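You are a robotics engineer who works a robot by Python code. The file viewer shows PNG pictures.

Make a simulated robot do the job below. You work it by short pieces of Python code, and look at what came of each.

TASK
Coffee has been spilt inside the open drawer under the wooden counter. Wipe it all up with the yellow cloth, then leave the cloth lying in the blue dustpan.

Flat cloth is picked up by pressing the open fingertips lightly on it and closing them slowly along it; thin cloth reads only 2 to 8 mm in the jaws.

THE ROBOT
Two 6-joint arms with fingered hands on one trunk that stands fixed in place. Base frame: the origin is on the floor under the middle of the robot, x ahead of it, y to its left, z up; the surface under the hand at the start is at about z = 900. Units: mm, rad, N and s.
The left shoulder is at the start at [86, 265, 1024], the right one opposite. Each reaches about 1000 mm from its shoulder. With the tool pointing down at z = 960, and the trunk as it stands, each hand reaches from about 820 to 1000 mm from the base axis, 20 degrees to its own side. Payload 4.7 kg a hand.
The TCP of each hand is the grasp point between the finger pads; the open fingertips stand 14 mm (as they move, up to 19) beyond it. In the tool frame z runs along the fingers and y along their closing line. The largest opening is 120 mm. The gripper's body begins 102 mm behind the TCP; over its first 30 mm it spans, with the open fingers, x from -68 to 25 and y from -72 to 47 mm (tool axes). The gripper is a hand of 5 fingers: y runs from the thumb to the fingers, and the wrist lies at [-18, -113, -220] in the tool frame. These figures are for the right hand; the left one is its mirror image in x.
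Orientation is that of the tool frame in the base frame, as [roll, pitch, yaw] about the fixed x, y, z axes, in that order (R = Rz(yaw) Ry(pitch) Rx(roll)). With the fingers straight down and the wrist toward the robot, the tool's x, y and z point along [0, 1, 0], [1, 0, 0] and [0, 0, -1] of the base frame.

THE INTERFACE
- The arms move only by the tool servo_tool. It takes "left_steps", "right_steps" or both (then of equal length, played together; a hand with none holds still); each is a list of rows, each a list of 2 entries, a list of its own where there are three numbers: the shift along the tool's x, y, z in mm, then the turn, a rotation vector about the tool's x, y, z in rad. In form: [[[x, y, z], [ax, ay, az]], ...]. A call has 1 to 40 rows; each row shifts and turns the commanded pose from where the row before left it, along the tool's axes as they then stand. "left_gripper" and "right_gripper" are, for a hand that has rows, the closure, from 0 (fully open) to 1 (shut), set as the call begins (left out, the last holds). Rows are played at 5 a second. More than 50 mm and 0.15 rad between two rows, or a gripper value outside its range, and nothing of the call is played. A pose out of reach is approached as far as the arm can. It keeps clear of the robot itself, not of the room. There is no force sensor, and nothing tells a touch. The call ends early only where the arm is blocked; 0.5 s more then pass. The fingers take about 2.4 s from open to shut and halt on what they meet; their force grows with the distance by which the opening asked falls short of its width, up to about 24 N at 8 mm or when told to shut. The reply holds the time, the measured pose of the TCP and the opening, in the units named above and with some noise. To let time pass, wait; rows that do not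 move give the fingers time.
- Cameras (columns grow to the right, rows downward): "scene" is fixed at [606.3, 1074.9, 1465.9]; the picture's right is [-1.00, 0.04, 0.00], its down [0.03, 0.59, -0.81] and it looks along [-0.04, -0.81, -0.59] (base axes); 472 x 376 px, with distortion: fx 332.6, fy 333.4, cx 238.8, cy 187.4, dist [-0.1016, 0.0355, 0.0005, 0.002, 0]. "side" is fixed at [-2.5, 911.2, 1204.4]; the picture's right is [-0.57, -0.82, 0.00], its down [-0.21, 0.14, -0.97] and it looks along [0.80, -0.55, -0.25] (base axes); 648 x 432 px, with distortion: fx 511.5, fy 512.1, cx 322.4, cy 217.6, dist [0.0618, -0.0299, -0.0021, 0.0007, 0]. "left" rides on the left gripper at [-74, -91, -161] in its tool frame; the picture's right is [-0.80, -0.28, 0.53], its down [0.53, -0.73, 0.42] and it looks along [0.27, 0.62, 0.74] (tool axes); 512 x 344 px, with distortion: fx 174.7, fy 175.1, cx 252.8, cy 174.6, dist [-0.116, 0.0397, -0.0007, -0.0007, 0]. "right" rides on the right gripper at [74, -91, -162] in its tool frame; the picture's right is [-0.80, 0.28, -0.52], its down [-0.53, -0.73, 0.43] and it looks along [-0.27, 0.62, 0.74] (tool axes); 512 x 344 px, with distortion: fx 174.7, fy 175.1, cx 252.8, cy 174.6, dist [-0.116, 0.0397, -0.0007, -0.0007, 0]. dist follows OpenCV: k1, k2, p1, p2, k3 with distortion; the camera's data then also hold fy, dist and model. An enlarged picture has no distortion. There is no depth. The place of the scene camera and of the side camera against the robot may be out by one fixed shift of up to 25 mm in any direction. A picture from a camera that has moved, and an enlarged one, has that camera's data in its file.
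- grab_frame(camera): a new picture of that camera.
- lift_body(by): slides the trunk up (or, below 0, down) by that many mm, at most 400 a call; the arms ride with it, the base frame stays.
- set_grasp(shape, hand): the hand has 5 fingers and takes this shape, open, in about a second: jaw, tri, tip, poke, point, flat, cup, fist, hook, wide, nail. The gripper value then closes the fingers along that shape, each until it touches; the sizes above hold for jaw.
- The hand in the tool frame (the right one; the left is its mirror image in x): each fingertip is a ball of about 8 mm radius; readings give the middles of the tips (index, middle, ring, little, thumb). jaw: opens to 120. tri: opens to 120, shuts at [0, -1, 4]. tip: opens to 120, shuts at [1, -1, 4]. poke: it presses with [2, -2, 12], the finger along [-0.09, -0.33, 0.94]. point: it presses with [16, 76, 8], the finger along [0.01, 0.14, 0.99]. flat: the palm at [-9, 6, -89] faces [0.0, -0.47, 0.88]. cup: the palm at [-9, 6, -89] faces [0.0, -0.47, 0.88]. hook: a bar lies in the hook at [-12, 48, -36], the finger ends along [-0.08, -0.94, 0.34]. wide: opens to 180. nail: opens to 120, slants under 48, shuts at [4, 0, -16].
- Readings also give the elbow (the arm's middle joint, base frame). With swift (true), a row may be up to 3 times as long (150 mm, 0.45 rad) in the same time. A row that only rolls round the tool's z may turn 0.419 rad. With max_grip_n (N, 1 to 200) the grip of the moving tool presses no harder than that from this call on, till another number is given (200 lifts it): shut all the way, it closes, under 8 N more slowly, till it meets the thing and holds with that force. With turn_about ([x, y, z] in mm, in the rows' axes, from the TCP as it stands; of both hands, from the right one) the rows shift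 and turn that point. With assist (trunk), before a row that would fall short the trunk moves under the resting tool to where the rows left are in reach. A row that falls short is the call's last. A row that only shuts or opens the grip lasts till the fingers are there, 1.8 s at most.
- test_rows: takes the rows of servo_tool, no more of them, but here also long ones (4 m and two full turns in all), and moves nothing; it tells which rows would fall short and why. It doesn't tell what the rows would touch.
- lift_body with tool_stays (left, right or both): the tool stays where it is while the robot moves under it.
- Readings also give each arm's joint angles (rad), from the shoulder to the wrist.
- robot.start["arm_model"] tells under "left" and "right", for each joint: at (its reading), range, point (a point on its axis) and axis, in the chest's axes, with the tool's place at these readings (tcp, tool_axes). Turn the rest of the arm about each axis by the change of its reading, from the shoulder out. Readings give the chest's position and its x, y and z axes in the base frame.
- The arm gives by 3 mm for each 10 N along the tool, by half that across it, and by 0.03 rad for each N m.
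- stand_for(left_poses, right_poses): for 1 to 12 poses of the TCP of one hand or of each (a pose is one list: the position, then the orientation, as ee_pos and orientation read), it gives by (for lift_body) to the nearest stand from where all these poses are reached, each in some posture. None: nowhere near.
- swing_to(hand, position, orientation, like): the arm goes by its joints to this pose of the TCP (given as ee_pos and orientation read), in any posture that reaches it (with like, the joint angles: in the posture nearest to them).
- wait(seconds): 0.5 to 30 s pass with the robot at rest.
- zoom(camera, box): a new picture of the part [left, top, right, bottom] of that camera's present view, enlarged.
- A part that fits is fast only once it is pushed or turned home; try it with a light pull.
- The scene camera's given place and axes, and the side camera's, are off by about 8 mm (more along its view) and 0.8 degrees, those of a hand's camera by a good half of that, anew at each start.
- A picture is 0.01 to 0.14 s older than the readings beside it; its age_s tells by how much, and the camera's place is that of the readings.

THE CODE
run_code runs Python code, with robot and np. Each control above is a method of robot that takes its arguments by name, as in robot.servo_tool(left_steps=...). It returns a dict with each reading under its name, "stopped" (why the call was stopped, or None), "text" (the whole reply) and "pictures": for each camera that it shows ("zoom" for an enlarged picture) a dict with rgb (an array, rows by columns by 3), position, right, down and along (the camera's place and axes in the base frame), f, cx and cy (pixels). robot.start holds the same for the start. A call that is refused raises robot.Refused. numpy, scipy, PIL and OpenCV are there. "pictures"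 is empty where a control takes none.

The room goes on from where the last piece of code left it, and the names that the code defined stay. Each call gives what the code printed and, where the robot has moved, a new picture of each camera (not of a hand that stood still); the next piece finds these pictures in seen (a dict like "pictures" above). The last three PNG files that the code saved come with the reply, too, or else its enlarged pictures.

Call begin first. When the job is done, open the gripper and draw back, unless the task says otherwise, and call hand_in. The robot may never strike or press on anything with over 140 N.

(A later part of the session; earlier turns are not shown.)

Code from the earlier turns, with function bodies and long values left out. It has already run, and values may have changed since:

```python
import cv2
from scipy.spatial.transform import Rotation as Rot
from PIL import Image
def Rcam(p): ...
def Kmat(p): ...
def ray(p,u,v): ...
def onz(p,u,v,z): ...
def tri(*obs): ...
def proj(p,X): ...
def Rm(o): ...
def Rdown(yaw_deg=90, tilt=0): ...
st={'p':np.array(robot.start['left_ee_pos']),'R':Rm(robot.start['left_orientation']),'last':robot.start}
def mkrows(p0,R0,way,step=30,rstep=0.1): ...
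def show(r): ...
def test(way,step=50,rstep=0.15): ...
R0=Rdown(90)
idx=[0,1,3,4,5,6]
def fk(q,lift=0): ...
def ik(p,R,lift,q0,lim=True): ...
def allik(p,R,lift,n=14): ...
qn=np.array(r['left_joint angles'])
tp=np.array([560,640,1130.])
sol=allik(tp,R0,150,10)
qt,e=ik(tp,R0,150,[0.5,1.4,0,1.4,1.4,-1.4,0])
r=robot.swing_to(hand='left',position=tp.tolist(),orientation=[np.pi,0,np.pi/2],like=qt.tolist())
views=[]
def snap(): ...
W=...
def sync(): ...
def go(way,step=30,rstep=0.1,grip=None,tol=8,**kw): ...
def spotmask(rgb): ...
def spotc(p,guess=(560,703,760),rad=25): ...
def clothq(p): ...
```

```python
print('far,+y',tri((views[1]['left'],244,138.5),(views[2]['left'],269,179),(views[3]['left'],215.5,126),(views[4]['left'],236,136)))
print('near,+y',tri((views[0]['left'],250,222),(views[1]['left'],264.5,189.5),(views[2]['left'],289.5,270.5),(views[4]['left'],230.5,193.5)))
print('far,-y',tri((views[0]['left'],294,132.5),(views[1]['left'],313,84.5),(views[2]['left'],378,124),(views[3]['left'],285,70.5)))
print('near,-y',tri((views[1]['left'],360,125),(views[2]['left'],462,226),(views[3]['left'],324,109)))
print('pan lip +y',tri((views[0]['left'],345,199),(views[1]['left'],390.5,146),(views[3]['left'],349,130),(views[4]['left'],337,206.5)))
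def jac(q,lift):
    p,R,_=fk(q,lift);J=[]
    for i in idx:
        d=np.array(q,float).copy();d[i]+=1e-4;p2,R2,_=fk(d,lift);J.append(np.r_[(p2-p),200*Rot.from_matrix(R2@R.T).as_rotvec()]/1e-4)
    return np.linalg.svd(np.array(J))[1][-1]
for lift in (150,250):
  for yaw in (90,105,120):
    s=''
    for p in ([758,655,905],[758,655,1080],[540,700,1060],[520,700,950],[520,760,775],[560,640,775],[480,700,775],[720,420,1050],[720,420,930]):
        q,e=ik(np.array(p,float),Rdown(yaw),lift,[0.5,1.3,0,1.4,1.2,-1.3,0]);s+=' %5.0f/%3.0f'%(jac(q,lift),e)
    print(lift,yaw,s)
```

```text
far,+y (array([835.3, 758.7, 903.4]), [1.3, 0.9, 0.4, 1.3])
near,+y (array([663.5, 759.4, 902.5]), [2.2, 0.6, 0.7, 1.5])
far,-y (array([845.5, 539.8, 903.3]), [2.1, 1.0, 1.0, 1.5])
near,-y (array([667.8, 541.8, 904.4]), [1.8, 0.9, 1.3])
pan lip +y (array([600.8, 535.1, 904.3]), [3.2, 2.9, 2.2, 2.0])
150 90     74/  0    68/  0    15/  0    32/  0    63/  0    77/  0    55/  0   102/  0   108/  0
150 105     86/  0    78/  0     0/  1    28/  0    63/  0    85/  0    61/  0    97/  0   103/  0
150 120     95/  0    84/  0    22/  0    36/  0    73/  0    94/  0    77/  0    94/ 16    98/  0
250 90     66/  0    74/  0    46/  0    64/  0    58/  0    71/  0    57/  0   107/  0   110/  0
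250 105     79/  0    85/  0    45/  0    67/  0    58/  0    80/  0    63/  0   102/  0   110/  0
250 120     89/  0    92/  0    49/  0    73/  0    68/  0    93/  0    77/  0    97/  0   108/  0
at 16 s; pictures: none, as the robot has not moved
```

```python
r=robot.lift_body(by=100);sync()
R1=Rdown(92)
test([((752,642,1050),R1),((752,642,912),R1)],step=30,rstep=0.1)
r=go([((752,642,1050),R1),((752,642,945),R1)],grip=0.3)
print(r['left_fingertips'])
robot.zoom(camera='side',box=[80,160,320,320]);robot.zoom(camera='scene',box=[60,200,280,376])
```

```text
every row is in reach
left fingertips at the last pose, as now bent (base frame): [[821.0, 636.0, 910.0], [820.0, 656.0, 909.0], [820.0, 676.0, 914.0], [817.0, 694.0, 936.0], [683.0, 638.0, 911.0]]
EXTRA ["left joints allow a turn about the tool's z of: [0.698, -1.92]"]
t 22.0 stop None pos [751.4, 640.8, 946.9] ori [3.14, 0.0, 1.612] open 83.5 cmd [752. 642. 945.]
[[-7.3, 49.6, 4.8], [13.4, 49.5, 5.5], [32.5, 51.2, -0.7], [51.3, 53.7, -15.5], [0.4, -50.6, 3.6]]
at 22 s; pictures: scene, right, left, side, 048_zoom.png, 049_zoom.png
```

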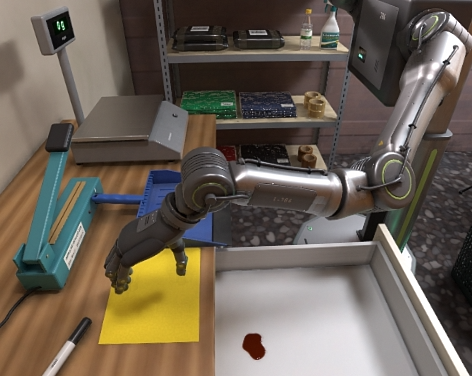

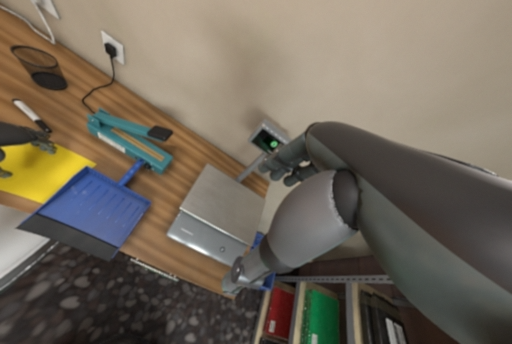

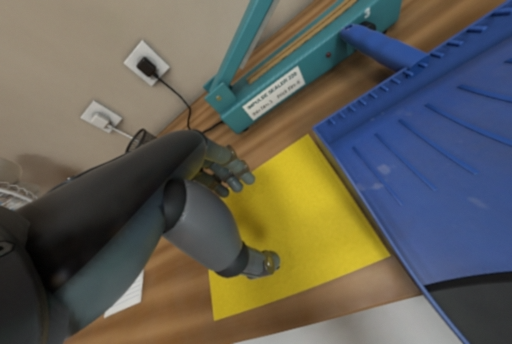

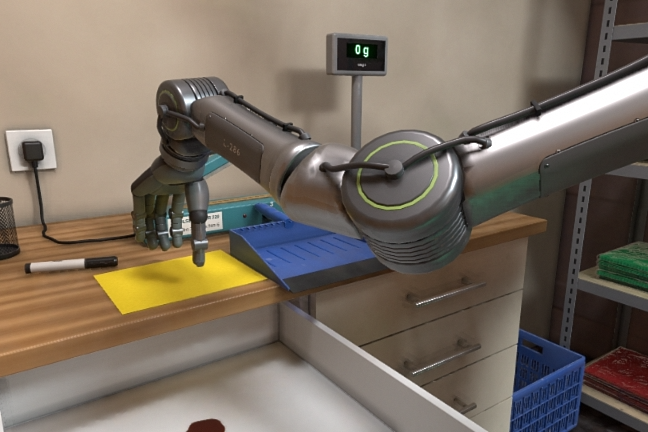

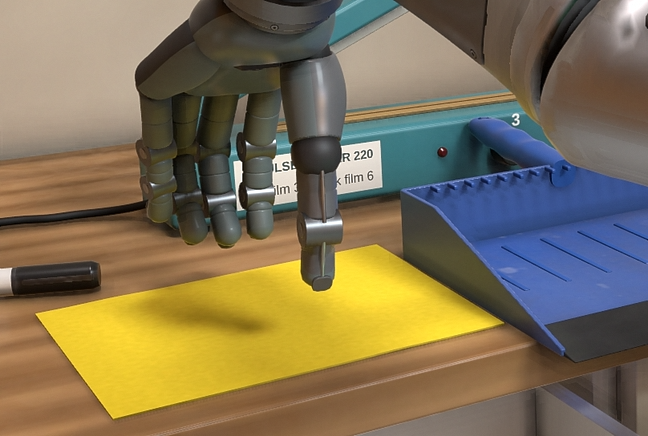

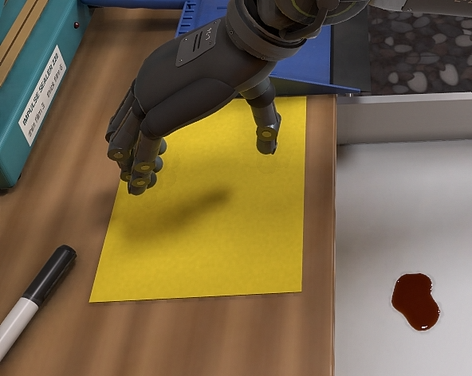

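```python
R1=Rdown(92,-0.8)
def lg(r): print('   dz %.1f'%(r['left_ee_pos'][2]-st['p'][2]),r['left_fingertips'])
for zz in (926,922,919,917,915,913):
    r=go([((753,644,zz),R1)],step=10);r=robot.wait(seconds=0.5);show(r);lg(r)
    if r['left_ee_pos'][2]-zz>3.5: break
robot.zoom(camera='side',box=[110,200,270,306])
```

```text
EXTRA ["left joints allow a turn about the tool's z of: [0.698, -1.92]"]
t 22.9 stop None pos [753.5, 642.5, 928.9] ori [3.127, 0.004, 1.608] open 83.5 cmd [753. 644. 926.]
t 23.4 stop None pos [753.5, 642.3, 928.9] ori [3.127, 0.004, 1.608] open 83.5 cmd [753. 644. 926.]
   dz 2.9 [[-7.3, 49.6, 4.8], [13.4, 49.5, 5.5], [32.5, 51.2, -0.7], [51.3, 53.7, -15.5], [0.4, -50.6, 3.6]]
EXTRA ["left joints allow a turn about the tool's z of: [0.698, -1.92]"]
t 23.9 stop None pos [754.5, 641.3, 924.9] ori [3.126, 0.004, 1.608] open 83.5 cmd [753. 644. 922.]
t 24.4 stop None pos [754.2, 641.3, 924.8] ori [3.127, 0.004, 1.608] open 83.5 cmd [753. 644. 922.]
   dz 2.8 [[-7.3, 49.6, 4.8], [13.4, 49.5, 5.5], [32.5, 51.2, -0.7], [51.3, 53.7, -15.5], [0.4, -50.6, 3.6]]
EXTRA ["left joints allow a turn about the tool's z of: [0.698, -1.92]"]
t 25.0 stop None pos [753.0, 641.9, 921.5] ori [3.127, 0.004, 1.608] open 83.5 cmd [753. 644. 919.]
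t 25.5 stop None pos [752.9, 641.9, 921.5] ori [3.127, 0.004, 1.608] open 83.5 cmd [753. 644. 919.]
   dz 2.5 [[-7.3, 49.6, 4.8], [13.4, 49.5, 5.5], [32.5, 51.2, -0.7], [51.3, 53.7, -15.5], [0.4, -50.6, 3.6]]
EXTRA ["left joints allow a turn about the tool's z of: [0.698, -1.92]"]
t 26.2 stop None pos [753.5, 641.7, 918.5] ori [3.127, 0.004, 1.608] open 83.5 cmd [753. 644. 917.]
t 26.7 stop None pos [753.6, 641.7, 918.6] ori [3.127, 0.004, 1.608] open 83.5 cmd [753. 644. 917.]
   dz 1.6 [[-7.3, 49.6, 4.8], [13.4, 49.5, 5.5], [32.5, 51.2, -0.7], [51.3, 53.7, -15.5], [0.4, -50.6, 3.6]]
EXTRA ["left joints allow a turn about the tool's z of: [0.698, -1.92]"]
t 27.2 stop None pos [752.8, 643.1, 916.0] ori [3.127, 0.004, 1.608] open 83.5 cmd [753. 644. 915.]
t 27.7 stop None pos [752.8, 643.2, 915.9] ori [3.127, 0.004, 1.608] open 83.5 cmd [753. 644. 915.]
   dz 0.9 [[-7.3, 49.6, 4.8], [13.4, 49.5, 5.5], [32.5, 51.2, -0.7], [51.3, 53.7, -15.5], [0.4, -50.6, 3.6]]
EXTRA ["left joints allow a turn about the tool's z of: [0.698, -1.92]"]
t 28.1 stop None pos [753.2, 643.0, 915.0] ori [3.127, 0.004, 1.608] open 83.5 cmd [753. 644. 913.]
t 28.6 stop None pos [753.2, 642.9, 914.9] ori [3.127, 0.004, 1.608] open 83.5 cmd [753. 644. 913.]
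   dz 1.9 [[-7.3, 49.6, 4.8], [13.4, 49.5, 5.5], [32.5, 51.2, -0.7], [51.3, 53.7, -15.5], [0.4, -50.6, 3.6]]
at 29 s; pictures: scene, left, side, 063_zoom.png
```

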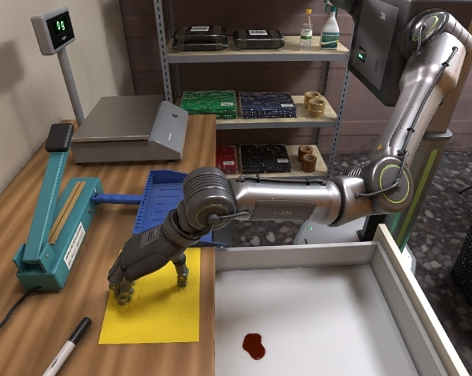

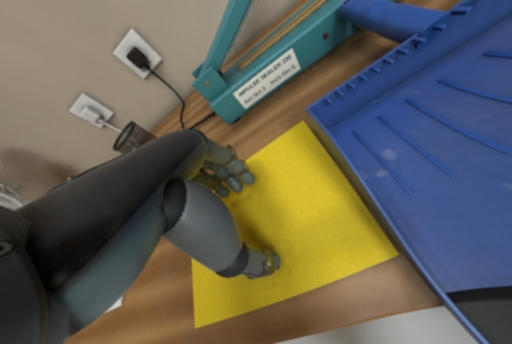

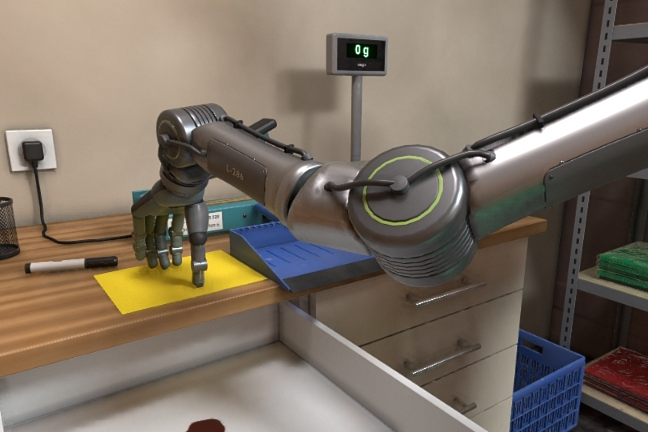

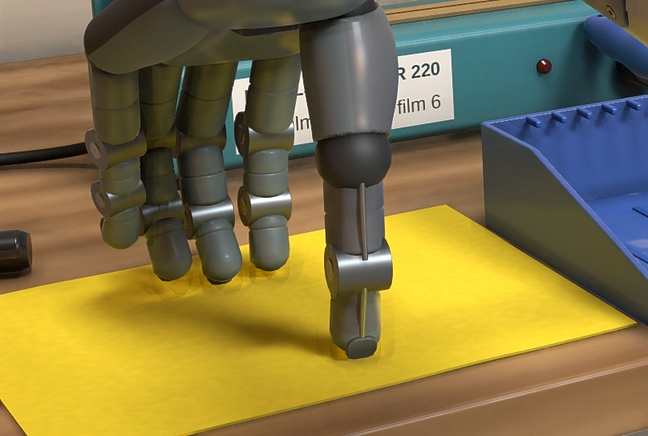

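```python
def go(way,step=30,rstep=0.1,grip=None,tol=10,quiet=False,**kw):
    rows,p,R=mkrows(st['p'],st['R'],way,step,rstep)
    for i in range(0,len(rows),40):
        a=dict(left_steps=rows[i:i+40],**kw)
        if grip is not None:a['left_gripper']=grip
        r=robot.servo_tool(**a);st['last']=r
        extra=[l for l in r['text'].split('\n') if not l.startswith(('time_s','left_','right_','trunk travel','chest','left joints allow'))]
        if extra: print('EXTRA',extra)
        if r['stopped'] or any('short' in l for l in extra):
            st['p']=np.array(r['left_ee_pos']);st['R']=Rm(r['left_orientation']);show(r);print(r['text']);raise RuntimeError('short/stopped')
    st['p']=p;st['R']=R
    if not quiet: show(r)
    if np.linalg.norm(np.array(r['left_ee_pos'])-p)>tol: print('MISMATCH',r['text']);raise RuntimeError('mismatch')
    return r
for zz in (911,909):
    r=go([((753,644,zz),R1)],step=10);lg(r)
    if r['left_ee_pos'][2]-zz>3.5: break
robot.zoom(camera='side',box=[110,200,270,306])
```

```text
t 29.0 stop None pos [753.4, 643.0, 914.8] ori [3.127, 0.004, 1.608] open 83.5 cmd [753. 644. 911.]
   dz 3.8 [[-7.3, 49.6, 4.8], [13.4, 49.5, 5.5], [32.5, 51.2, -0.7], [51.3, 53.7, -15.5], [0.4, -50.6, 3.6]]
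at 29 s; pictures: scene, side, 066_zoom.png
```

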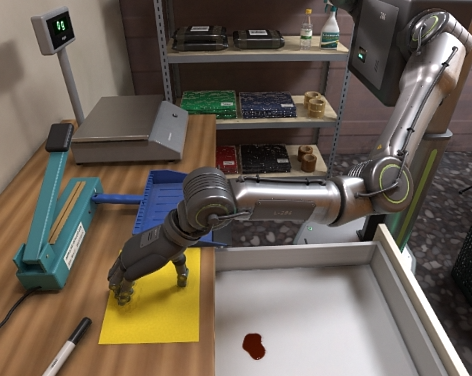

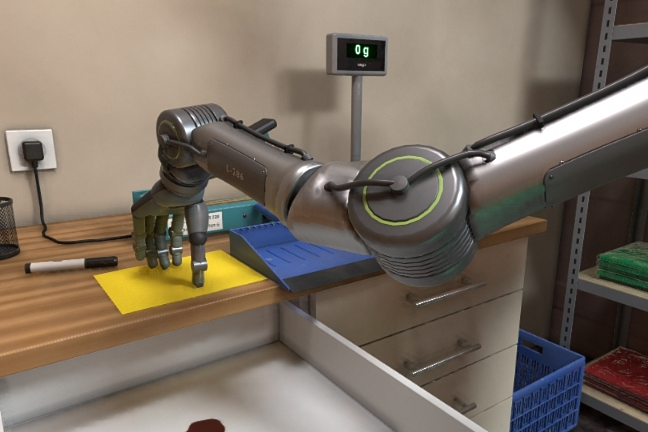

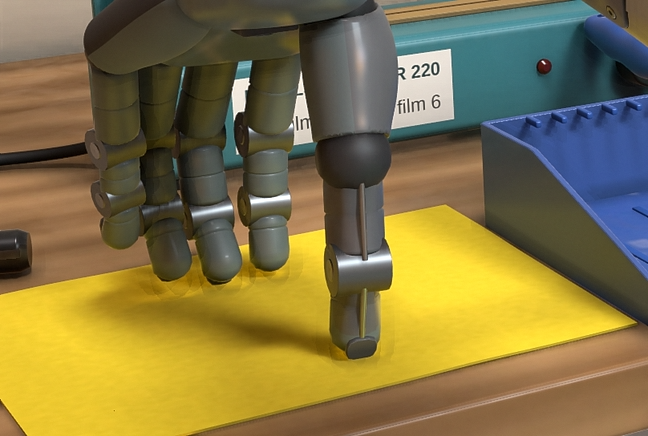

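```python
r=go([((753,644,912.5),R1)])
for g in (0.4,0.5,0.6,0.7,0.8,0.9,1.0):
    r=go([(st['p'],R1),(st['p'],R1)],grip=g);lg(r)
r=robot.wait(seconds=1);show(r)
robot.zoom(camera='side',box=[80,190,290,330])
```

```text
t 29.7 stop None pos [753.7, 641.3, 914.8] ori [3.129, 0.003, 1.608] open 83.6 cmd [753.  644.  912.5]
t 30.7 stop None pos [754.0, 641.4, 914.7] ori [3.127, 0.003, 1.609] open 60.0 cmd [753.  644.  912.5]
   dz 2.2 [[-6.7, 38.8, 4.6], [12.8, 41.6, 4.9], [32.8, 42.8, 1.0], [51.0, 45.2, -13.8], [-1.8, -33.7, 2.7]]
t 36.5 stop None pos [753.6, 641.5, 915.1] ori [3.13, 0.003, 1.609] open 72.5 cmd [753.  644.  912.5]
   dz 2.6 [[-7.2, 43.7, 4.5], [13.4, 44.8, 3.7], [33.3, 45.1, 0.1], [51.0, 48.0, -13.9], [-0.5, -45.8, 4.1]]
t 42.0 stop None pos [753.4, 641.4, 914.8] ori [3.13, 0.003, 1.609] open 71.3 cmd [753.  644.  912.5]
   dz 2.3 [[-7.2, 43.7, 4.5], [13.6, 43.6, 3.8], [33.3, 45.1, 0.1], [51.0, 48.0, -13.9], [0.2, -46.2, 2.5]]
t 47.4 stop None pos [753.5, 641.3, 915.2] ori [3.13, 0.003, 1.609] open 72.7 cmd [753.  644.  912.5]
   dz 2.7 [[-7.2, 43.7, 4.5], [13.1, 45.3, 5.1], [33.3, 45.1, 0.1], [51.0, 48.0, -13.9], [0.3, -45.8, 4.2]]
t 52.8 stop None pos [753.4, 641.4, 915.1] ori [3.13, 0.003, 1.609] open 72.7 cmd [753.  644.  912.5]
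   dz 2.6 [[-7.2, 43.7, 4.5], [13.3, 44.3, 3.8], [33.3, 45.1, 0.1], [51.0, 48.0, -13.9], [0.3, -45.0, 3.1]]
t 54.4 stop None pos [753.7, 642.7, 914.6] ori [3.13, 0.003, 1.609] open 16.7 cmd [753.  644.  912.5]
   dz 2.1 [[-6.9, 17.5, 5.1], [12.8, 16.6, 4.8], [33.0, 18.6, 0.1], [50.1, 19.1, -13.9], [0.2, -19.2, 4.1]]
t 56.2 stop None pos [754.1, 643.2, 914.6] ori [3.125, 0.003, 1.608] open 0.3 cmd [753.  644.  912.5]
   dz 2.1 [[-11.7, 2.7, 5.7], [11.8, 0.3, 4.4], [33.0, 0.8, 0.9], [51.1, 3.5, -14.2], [-0.3, -1.3, 3.3]]
t 57.7 stop None pos [754.1, 643.0, 914.6] ori [3.125, 0.003, 1.608] open 0.3 cmd [753.  644.  912.5]
at 59 s; pictures: scene, left, side, 077_zoom.png
```

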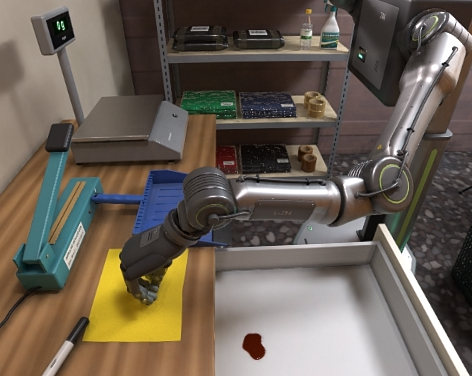

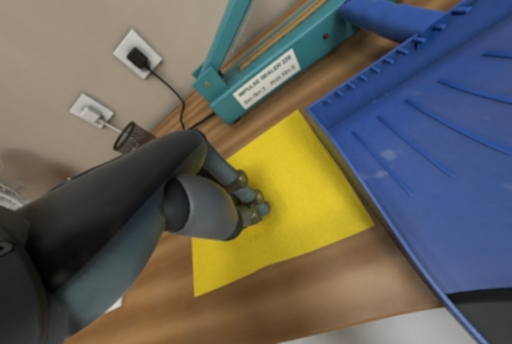

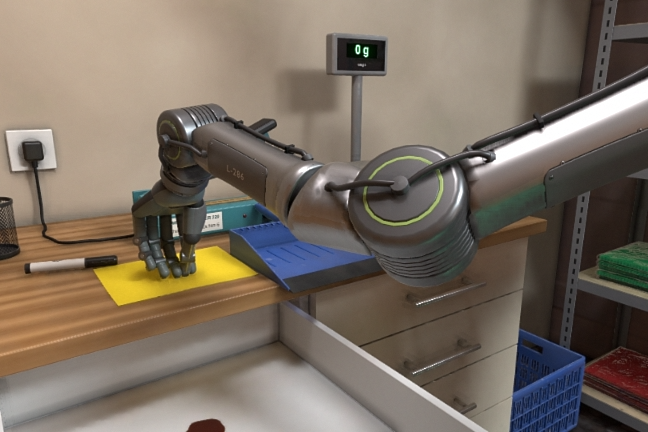

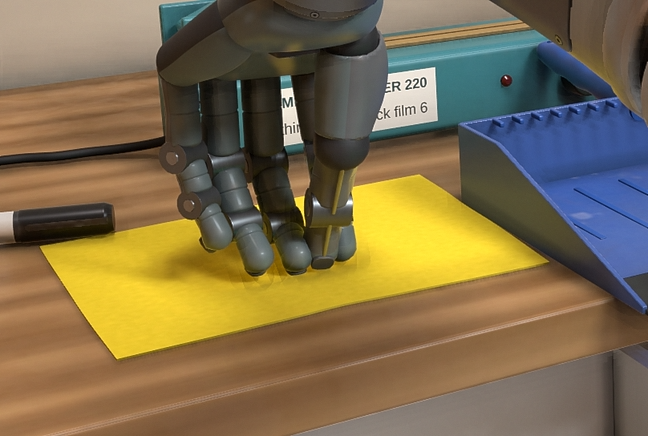

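```python
r=go([((715,642,912.5),R1)],step=5);lg(r)
r=go([((715,642,945),R1)],step=10)
r=go([((745,642,945),R1)],step=10,grip=0.0)
r=go([(st['p'],R1)],grip=0.0);lg(r)
v=snap()
for u in clothq(v['left']): print(u,onz(v['left'],*u,902.5).round())
robot.zoom(camera='side',box=[20,190,290,350])
```

```text
t 62.9 stop None pos [715.8, 640.3, 915.4] ori [3.125, 0.003, 1.608] open 0.3 cmd [715.  642.  912.5]
   dz 2.9 [[-11.5, 2.3, 4.9], [13.4, 0.9, 4.2], [33.0, 0.8, 0.9], [51.1, 3.5, -14.2], [0.6, 3.6, 0.8]]
t 64.7 stop None pos [715.1, 639.6, 947.0] ori [3.126, 0.003, 1.608] open 0.3 cmd [715. 642. 945.]
t 66.3 stop None pos [744.4, 639.3, 945.7] ori [3.126, 0.003, 1.608] open 114.3 cmd [745. 642. 945.]
t 66.7 stop None pos [744.4, 639.2, 945.7] ori [3.126, 0.003, 1.608] open 118.7 cmd [745. 642. 945.]
   dz 0.7 [[-7.6, 62.6, 5.3], [13.1, 69.4, 4.9], [32.7, 68.1, 1.3], [50.9, 65.8, -22.3], [0.3, -69.3, 2.0]]
[301 142] [835. 555. 902.]
[257 173] [829. 637. 902.]
[269 178] [808. 622. 902.]
[276 199] [771. 623. 902.]
[287 214] [744. 617. 902.]
[293 235] [717. 620. 902.]
[290 236] [717. 624. 902.]
[299 247] [702. 618. 902.]
[298 258] [691. 624. 902.]
[303 257] [690. 618. 902.]
[303 277] [672. 626. 902.]
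[308 287] [661. 625. 902.]
[385 259] [661. 547. 902.]
[349 216] [709. 554. 902.]
at 67 s; pictures: scene, left, side, 087_zoom.png
```

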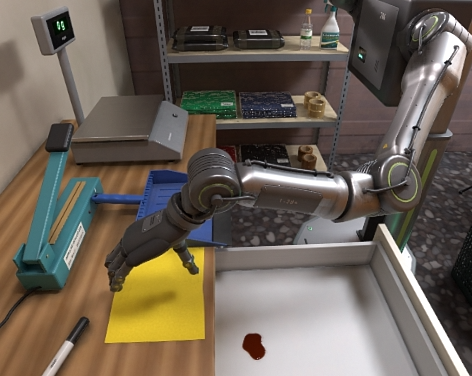

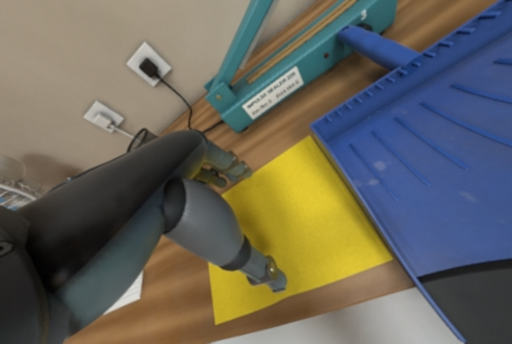

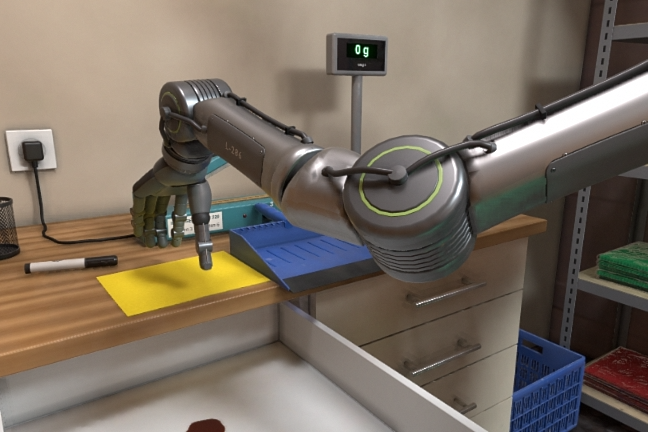

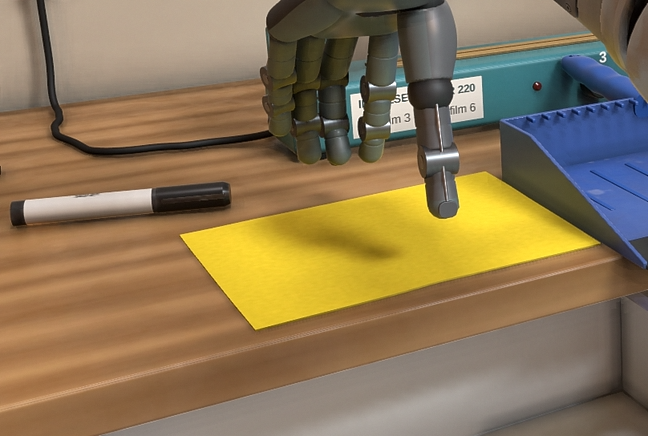

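```python
R1=Rdown(92,-0.7)
r=go([((744,644,922),R1,10),((744,644,912),R1,3)]);lg(r)
r=robot.servo_tool(left_steps=[[[0,0,0],[0,0,0]]],left_gripper=1.0);show(r);lg(r)
robot.zoom(camera='side',box=[80,190,290,330])
r=robot.wait(seconds=1.5);show(r);lg(r)
robot.zoom(camera='side',box=[80,190,290,330])
```

```text
t 68.9 stop None pos [744.7, 643.1, 914.5] ori [3.126, 0.003, 1.608] open 118.7 cmd [744. 644. 912.]
   dz 2.5 [[-7.6, 62.6, 5.3], [13.1, 69.4, 4.9], [32.7, 68.1, 1.3], [50.8, 67.1, -21.8], [0.3, -69.3, 2.0]]
t 69.8 stop None pos [744.7, 643.1, 914.9] ori [3.126, 0.003, 1.608] open 94.3 cmd [744. 644. 912.]
   dz 2.9 [[-6.5, 55.1, 4.7], [13.1, 58.3, 4.7], [32.6, 59.0, 0.7], [51.2, 61.9, -18.4], [-0.7, -57.2, 3.2]]
t 72.4 stop None pos [743.7, 641.8, 916.4] ori [3.125, 0.003, 1.608] open 21.1 cmd [744. 644. 912.]
   dz 4.4 [[-7.2, 13.0, 5.3], [13.6, 17.6, 4.8], [31.7, 18.0, 1.1], [50.3, 49.2, -13.7], [0.4, -24.9, 3.9]]
at 73 s; pictures: scene, left, side, 091_zoom.png, 093_zoom.png
```

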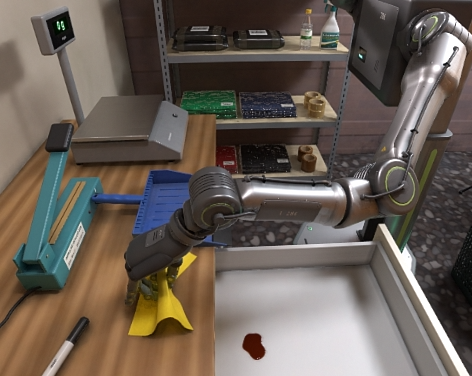

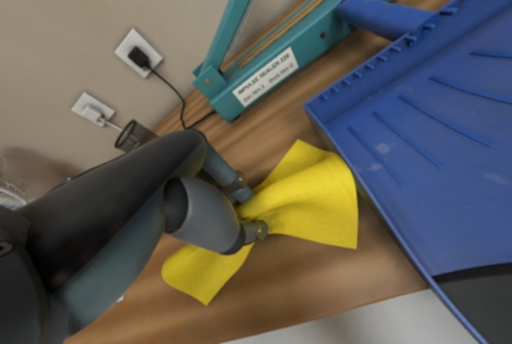

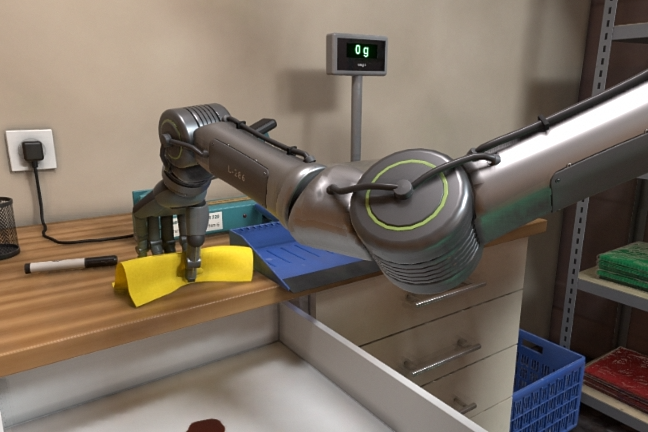

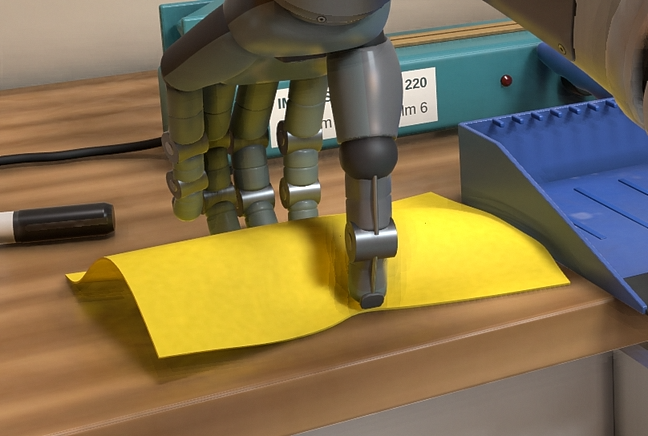

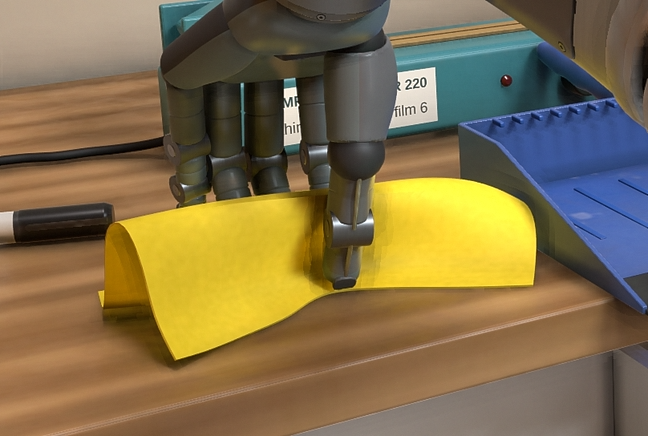

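```python
r=robot.wait(seconds=1.5);show(r);lg(r)
r=go([((744,644,915),R1,1.5)]);lg(r)
r=robot.wait(seconds=1.5);show(r);lg(r)
robot.zoom(camera='side',box=[80,190,290,330]);robot.zoom(camera='left',box=[140,120,380,320])
```

```text
t 75.3 stop None pos [743.3, 642.2, 916.0] ori [3.126, 0.002, 1.608] open 0.0 cmd [744. 644. 912.]
   dz 4.0 [[-7.6, 3.3, 5.0], [11.7, 4.0, 4.7], [31.3, 2.4, 1.4], [50.8, 44.1, -13.9], [0.3, -13.0, 4.1]]
t 76.4 stop None pos [744.4, 643.0, 916.3] ori [3.126, 0.003, 1.608] open 0.0 cmd [744. 644. 915.]
   dz 1.3 [[-7.6, 3.3, 5.0], [11.7, 4.0, 4.7], [31.3, 2.4, 1.4], [51.2, 42.7, -14.2], [0.3, -13.0, 4.1]]
t 77.9 stop None pos [744.6, 642.8, 916.3] ori [3.126, 0.003, 1.608] open 0.0 cmd [744. 644. 915.]
   dz 1.3 [[-7.6, 3.3, 5.0], [11.7, 4.0, 4.7], [31.3, 2.4, 1.4], [51.2, 42.7, -14.2], [0.3, -13.0, 4.1]]
at 78 s; pictures: scene, side, 098_zoom.png, 099_zoom.png
```

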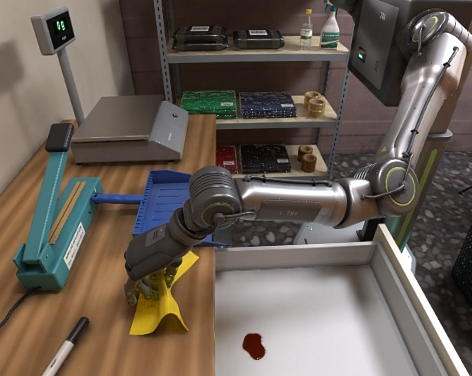

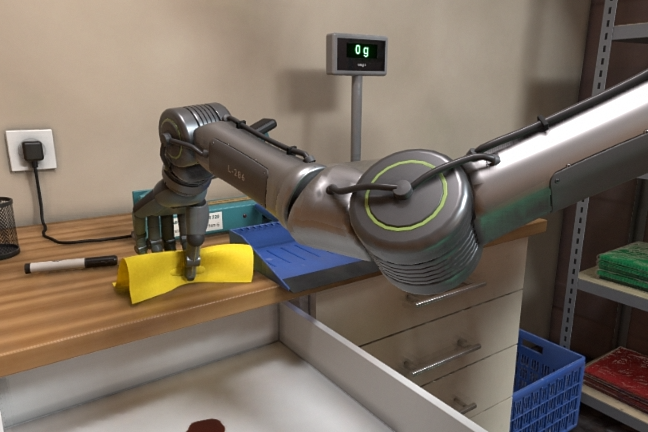

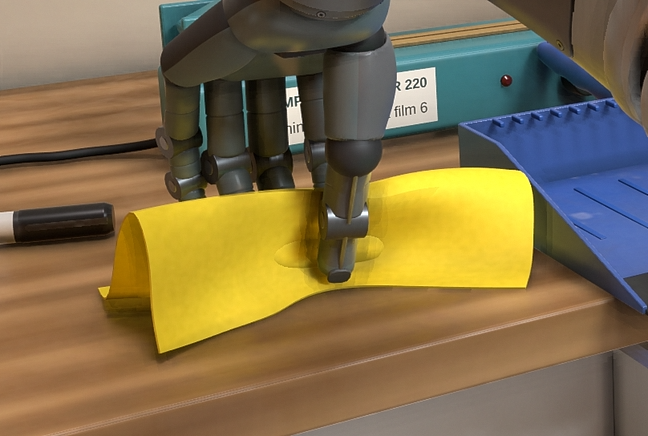

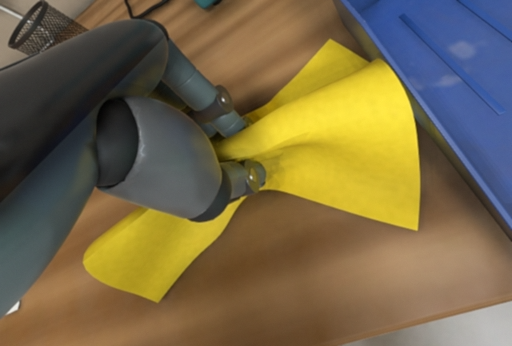

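```python
r=go([((744,648,935),R1,5),((735,660,1000),R1,12)]);lg(r)
robot.zoom(camera='side',box=[60,120,330,300]);robot.zoom(camera='scene',box=[60,190,280,366]);robot.zoom(camera='left',box=[140,120,380,320])
```

```text
t 80.6 stop None pos [735.0, 658.3, 1000.9] ori [3.126, 0.003, 1.608] open 0.0 cmd [ 735.  660. 1000.]
   dz 0.9 [[-7.6, 3.3, 5.0], [11.7, 4.0, 4.7], [31.3, 2.4, 1.4], [51.2, 42.7, -14.2], [0.3, -13.0, 4.1]]
at 81 s; pictures: scene, left, side, 102_zoom.png, 103_zoom.png, 104_zoom.png
```

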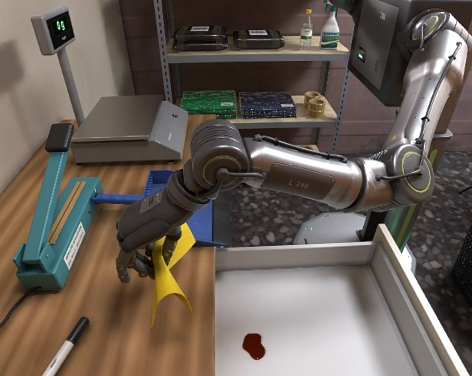

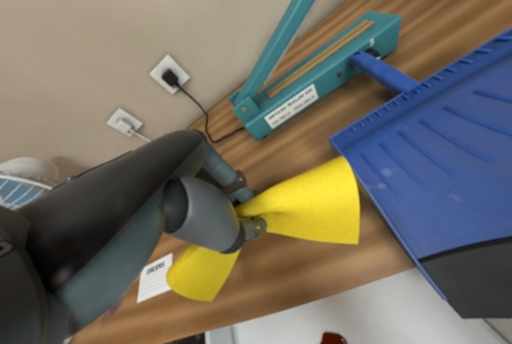

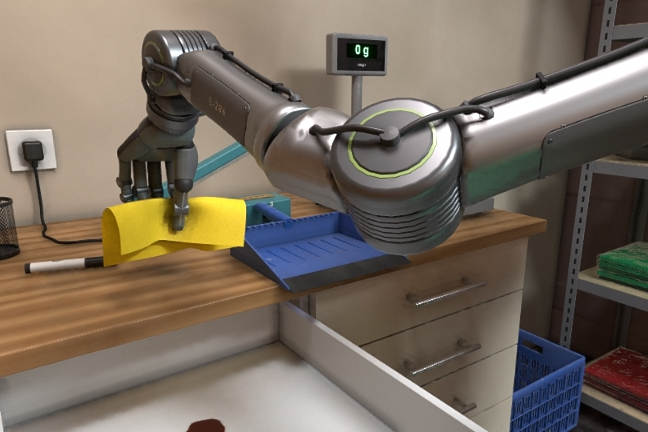

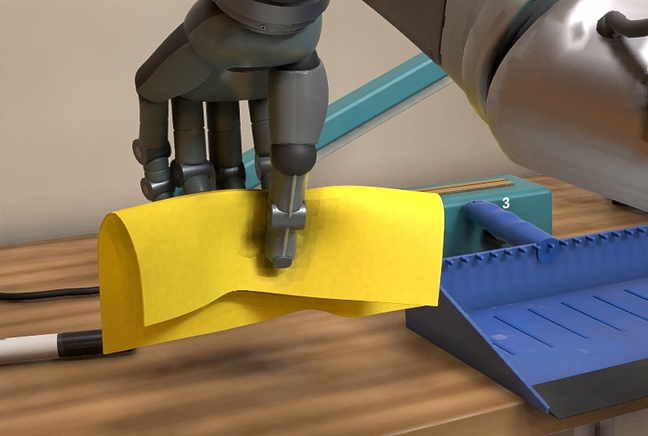

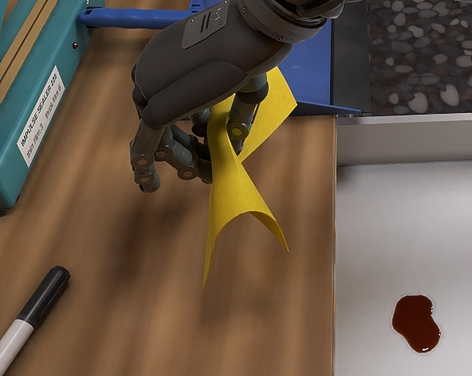

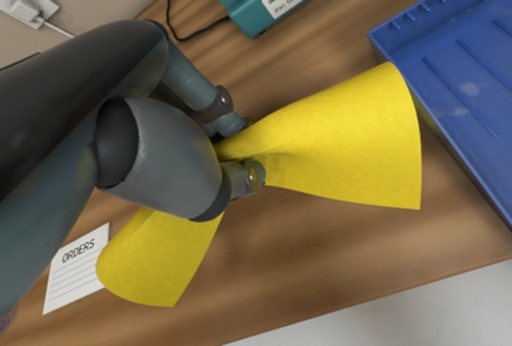

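```python
def outline(p,z=763.5):
    m=spotmask(p['rgb']).astype(np.uint8);u,v=proj(p,(558,698,z))[0]
    yy,xx=np.mgrid[:m.shape[0],:m.shape[1]];m[(xx-u)**2+(yy-v)**2>35**2]=0
    cs,_=cv2.findContours(m,cv2.RETR_EXTERNAL,cv2.CHAIN_APPROX_NONE);c=max(cs,key=cv2.contourArea)[:,0]
    return np.array([onz(p,*q,z) for q in c])
for i in (1,3):
    o=outline(views[i]['left']);print(o.min(0),o.max(0))
o=outline(views[0]['scene']);print('scene',o.min(0),o.max(0))
print('counter edge',onz(views[2]['left'],350,276,901),onz(views[2]['left'],450,260,901))
R2=Rdown(105,-4)
test([((545,700,1000),R2),((545,700,860),R2),((570,702,835),R2),((520,688,775),R2),((470,680,775),R2),((580,700,775),R2),((560,640,775),R2),((560,750,775),R2)],step=30)
r=go([((545,700,1000),R2,25),((545,700,865),R2,20)]);lg(r)
robot.zoom(camera='scene',box=[160,200,380,376]);robot.zoom(camera='side',box=[60,250,360,432])
```

```text
[540.42 674.61 763.5 ] [580.16 726.17 763.5 ]
[539.57 674.22 763.5 ] [578.06 726.24 763.5 ]
scene [536.32 677.48 763.5 ] [581.31 734.12 763.5 ]
counter edge [639.45 676.5  901.  ] [637.58 569.61 901.  ]
every row is in reach
left fingertips at the last pose, as now bent (base frame): [[565.0, 741.0, 771.0], [561.0, 761.0, 772.0], [554.0, 780.0, 775.0], [587.0, 808.0, 793.0], [548.0, 745.0, 771.0]]
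t 84.7 stop None pos [545.8, 698.1, 866.4] ori [3.07, 0.0, 1.834] open 0.0 cmd [545. 700. 865.]
   dz 1.4 [[-7.6, 3.3, 5.0], [11.7, 4.9, 3.9], [31.3, 2.4, 1.4], [51.2, 42.7, -14.2], [0.3, -13.0, 4.1]]
at 85 s; pictures: scene, left, side, 108_zoom.png, 109_zoom.png
```

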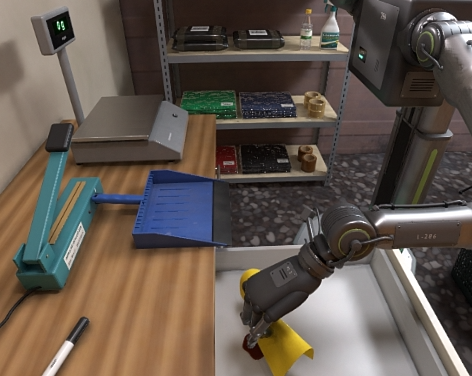

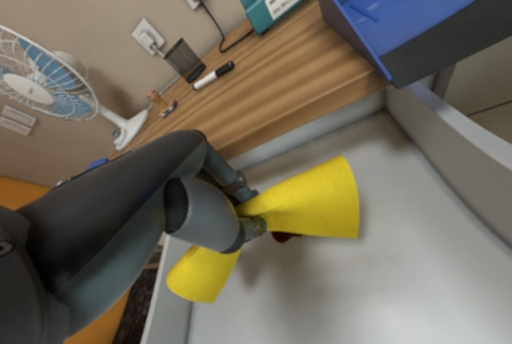

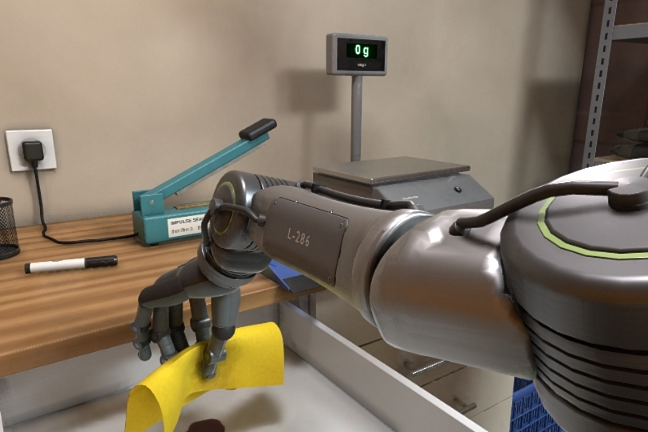

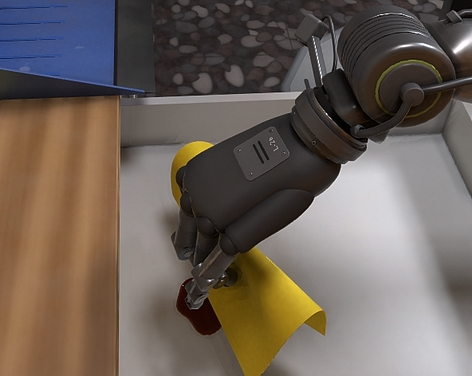

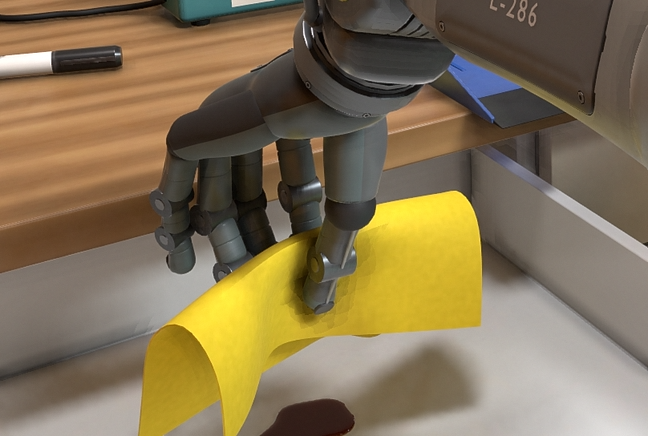

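```python
r=go([((572,706,848),R2,12),((574,706,828),R2,8)]);lg(r)
robot.zoom(camera='scene',box=[190,240,360,376])
r=go([((535,696,786),R2,6)]);lg(r)
robot.zoom(camera='scene',box=[190,240,360,376]);robot.zoom(camera='left',box=[140,120,380,320])
```

```text
t 86.6 stop None pos [574.9, 705.7, 829.6] ori [3.07, 0.0, 1.835] open 0.0 cmd [574. 706. 828.]
   dz 1.6 [[-7.6, 3.3, 5.0], [11.7, 4.9, 3.9], [31.3, 2.4, 1.4], [51.2, 42.7, -14.2], [0.3, -13.0, 4.1]]
t 89.8 stop None pos [535.9, 694.0, 787.4] ori [3.07, -0.001, 1.836] open 0.0 cmd [535. 696. 786.]
   dz 1.4 [[-7.6, 3.3, 5.0], [11.7, 4.9, 3.9], [31.3, 2.4, 1.4], [51.2, 42.7, -14.2], [0.5, -13.3, 5.2]]
at 90 s; pictures: scene, left, side, 112_zoom.png, 114_zoom.png, 115_zoom.png
```

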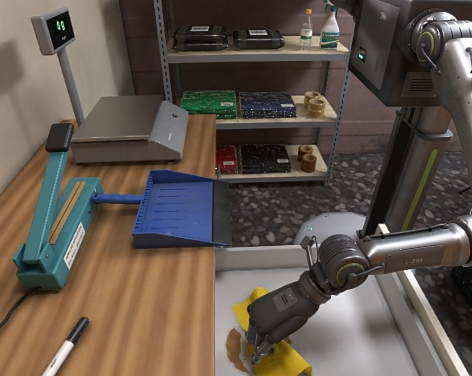

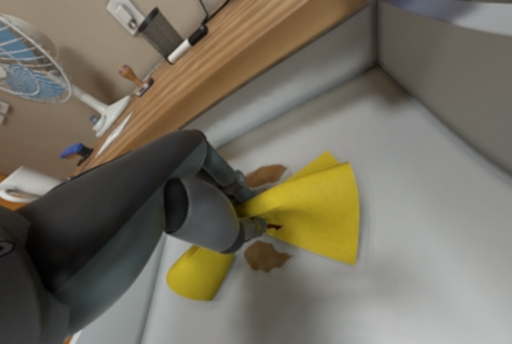

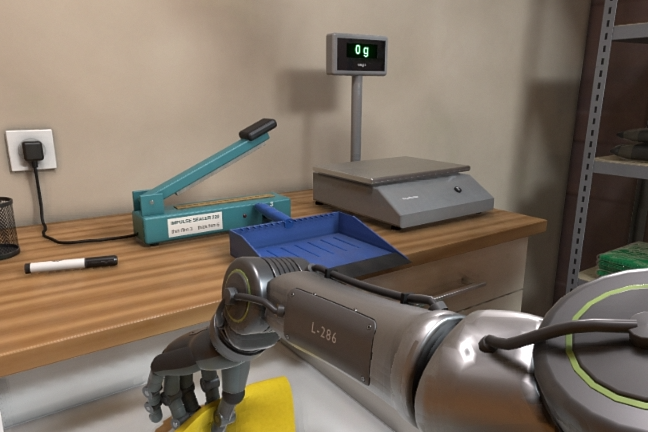

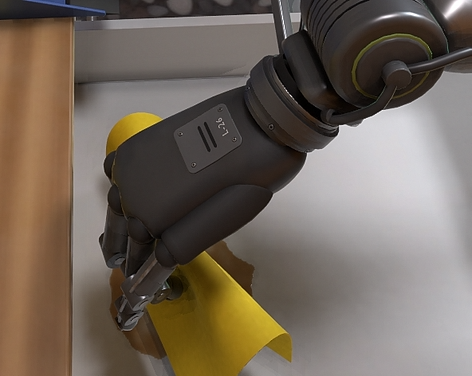

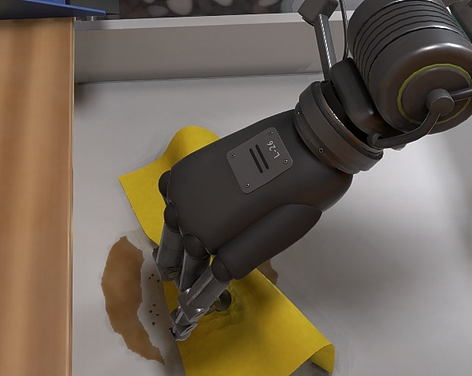

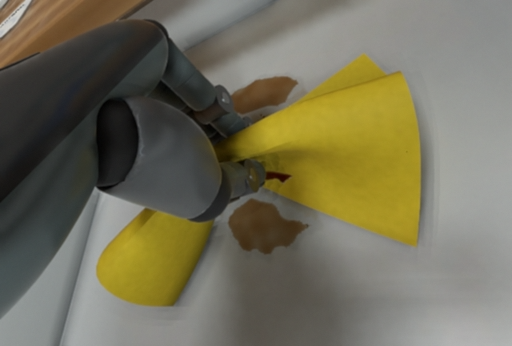

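```python
s=robot.grab_frame(camera='scene')['pictures']['scene']
for q in [(226,345),(234,328),(248,372),(290,335)]: print(q,onz(s,*q,763).round())
l=robot.grab_frame(camera='left')['pictures']['left']
for q in [(245,255),(268,272),(291,256),(287,167),(246,177)]: print(q,onz(l,*q,763).round())
for zz in (782,779,777,775,773):
    r=go([((535,696,zz),R2,3)]);lg(r)
    if r['left_ee_pos'][2]-zz>3: break
```

```text
(226, 345) [618. 701. 763.]
(234, 328) [599. 661. 763.]
(248, 372) [574. 763. 763.]
(290, 335) [474. 684. 763.]
(245, 255) [496. 723. 763.]
(268, 272) [475. 693. 763.]
(291, 256) [488. 666. 763.]
(287, 167) [597. 655. 763.]
(246, 177) [607. 721. 763.]
t 91.2 stop None pos [536.5, 693.7, 783.4] ori [3.07, -0.001, 1.836] open 0.0 cmd [535. 696. 782.]
   dz 1.4 [[-7.6, 3.3, 5.0], [11.7, 4.9, 3.9], [31.3, 2.4, 1.4], [51.2, 42.7, -14.2], [0.5, -13.3, 5.2]]
t 92.3 stop None pos [536.6, 694.5, 781.0] ori [3.07, -0.001, 1.836] open 0.0 cmd [535. 696. 779.]
   dz 2.0 [[-7.6, 3.3, 5.0], [11.7, 4.9, 3.9], [31.3, 2.4, 1.4], [51.2, 42.7, -14.2], [0.5, -13.3, 5.2]]
t 93.3 stop None pos [535.4, 693.9, 778.2] ori [3.07, -0.001, 1.836] open 0.0 cmd [535. 696. 777.]
   dz 1.2 [[-7.6, 3.3, 5.0], [11.7, 4.9, 3.9], [31.3, 2.4, 1.4], [51.2, 42.7, -14.2], [0.5, -13.3, 5.2]]
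t 94.4 stop None pos [535.8, 693.0, 776.5] ori [3.07, -0.001, 1.834] open 0.0 cmd [535. 696. 775.]
   dz 1.5 [[-7.6, 3.3, 5.0], [11.7, 4.9, 3.9], [31.3, 2.4, 1.4], [51.2, 42.7, -14.2], [0.5, -13.3, 5.2]]
t 95.2 stop None pos [535.7, 693.1, 776.3] ori [3.07, -0.001, 1.834] open 0.0 cmd [535. 696. 773.]
   dz 3.3 [[-7.6, 3.3, 5.0], [11.7, 4.9, 3.9], [31.3, 2.4, 1.4], [51.2, 42.7, -14.2], [0.5, -13.3, 5.2]]
at 96 s; pictures: scene, left, side
```

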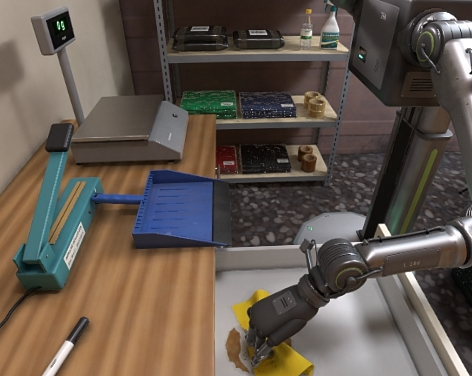

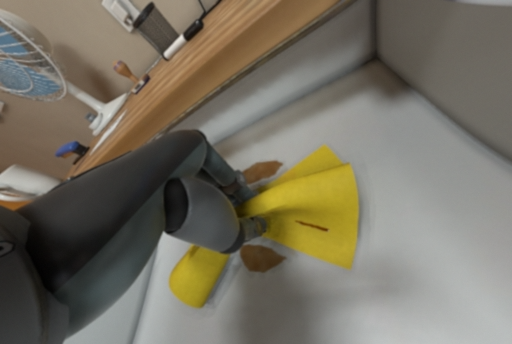

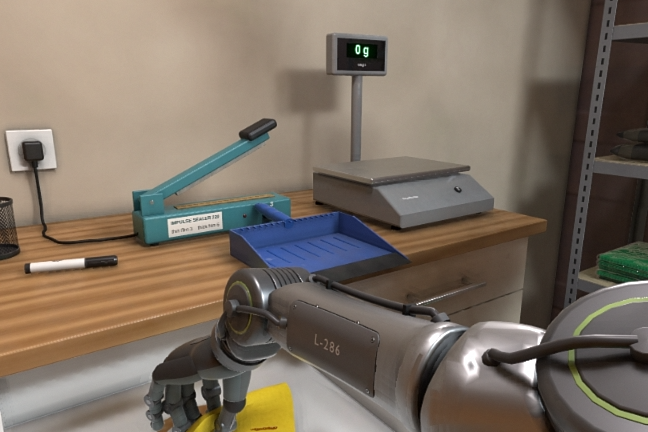

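```python
r=go([((535,696,774.5),R2),((455,685,774.5),R2,5)]);lg(r)
robot.zoom(camera='scene',box=[190,240,360,376]);robot.zoom(camera='left',box=[140,100,380,300])
```

```text
t 99.7 stop None pos [456.6, 681.2, 776.8] ori [3.07, -0.001, 1.836] open 0.0 cmd [455.  685.  774.5]
   dz 2.3 [[-7.6, 3.3, 5.0], [11.7, 4.9, 3.9], [31.3, 2.4, 1.4], [51.2, 42.7, -14.2], [0.5, -13.3, 5.2]]
at 100 s; pictures: scene, left, side, 126_zoom.png, 127_zoom.png
```

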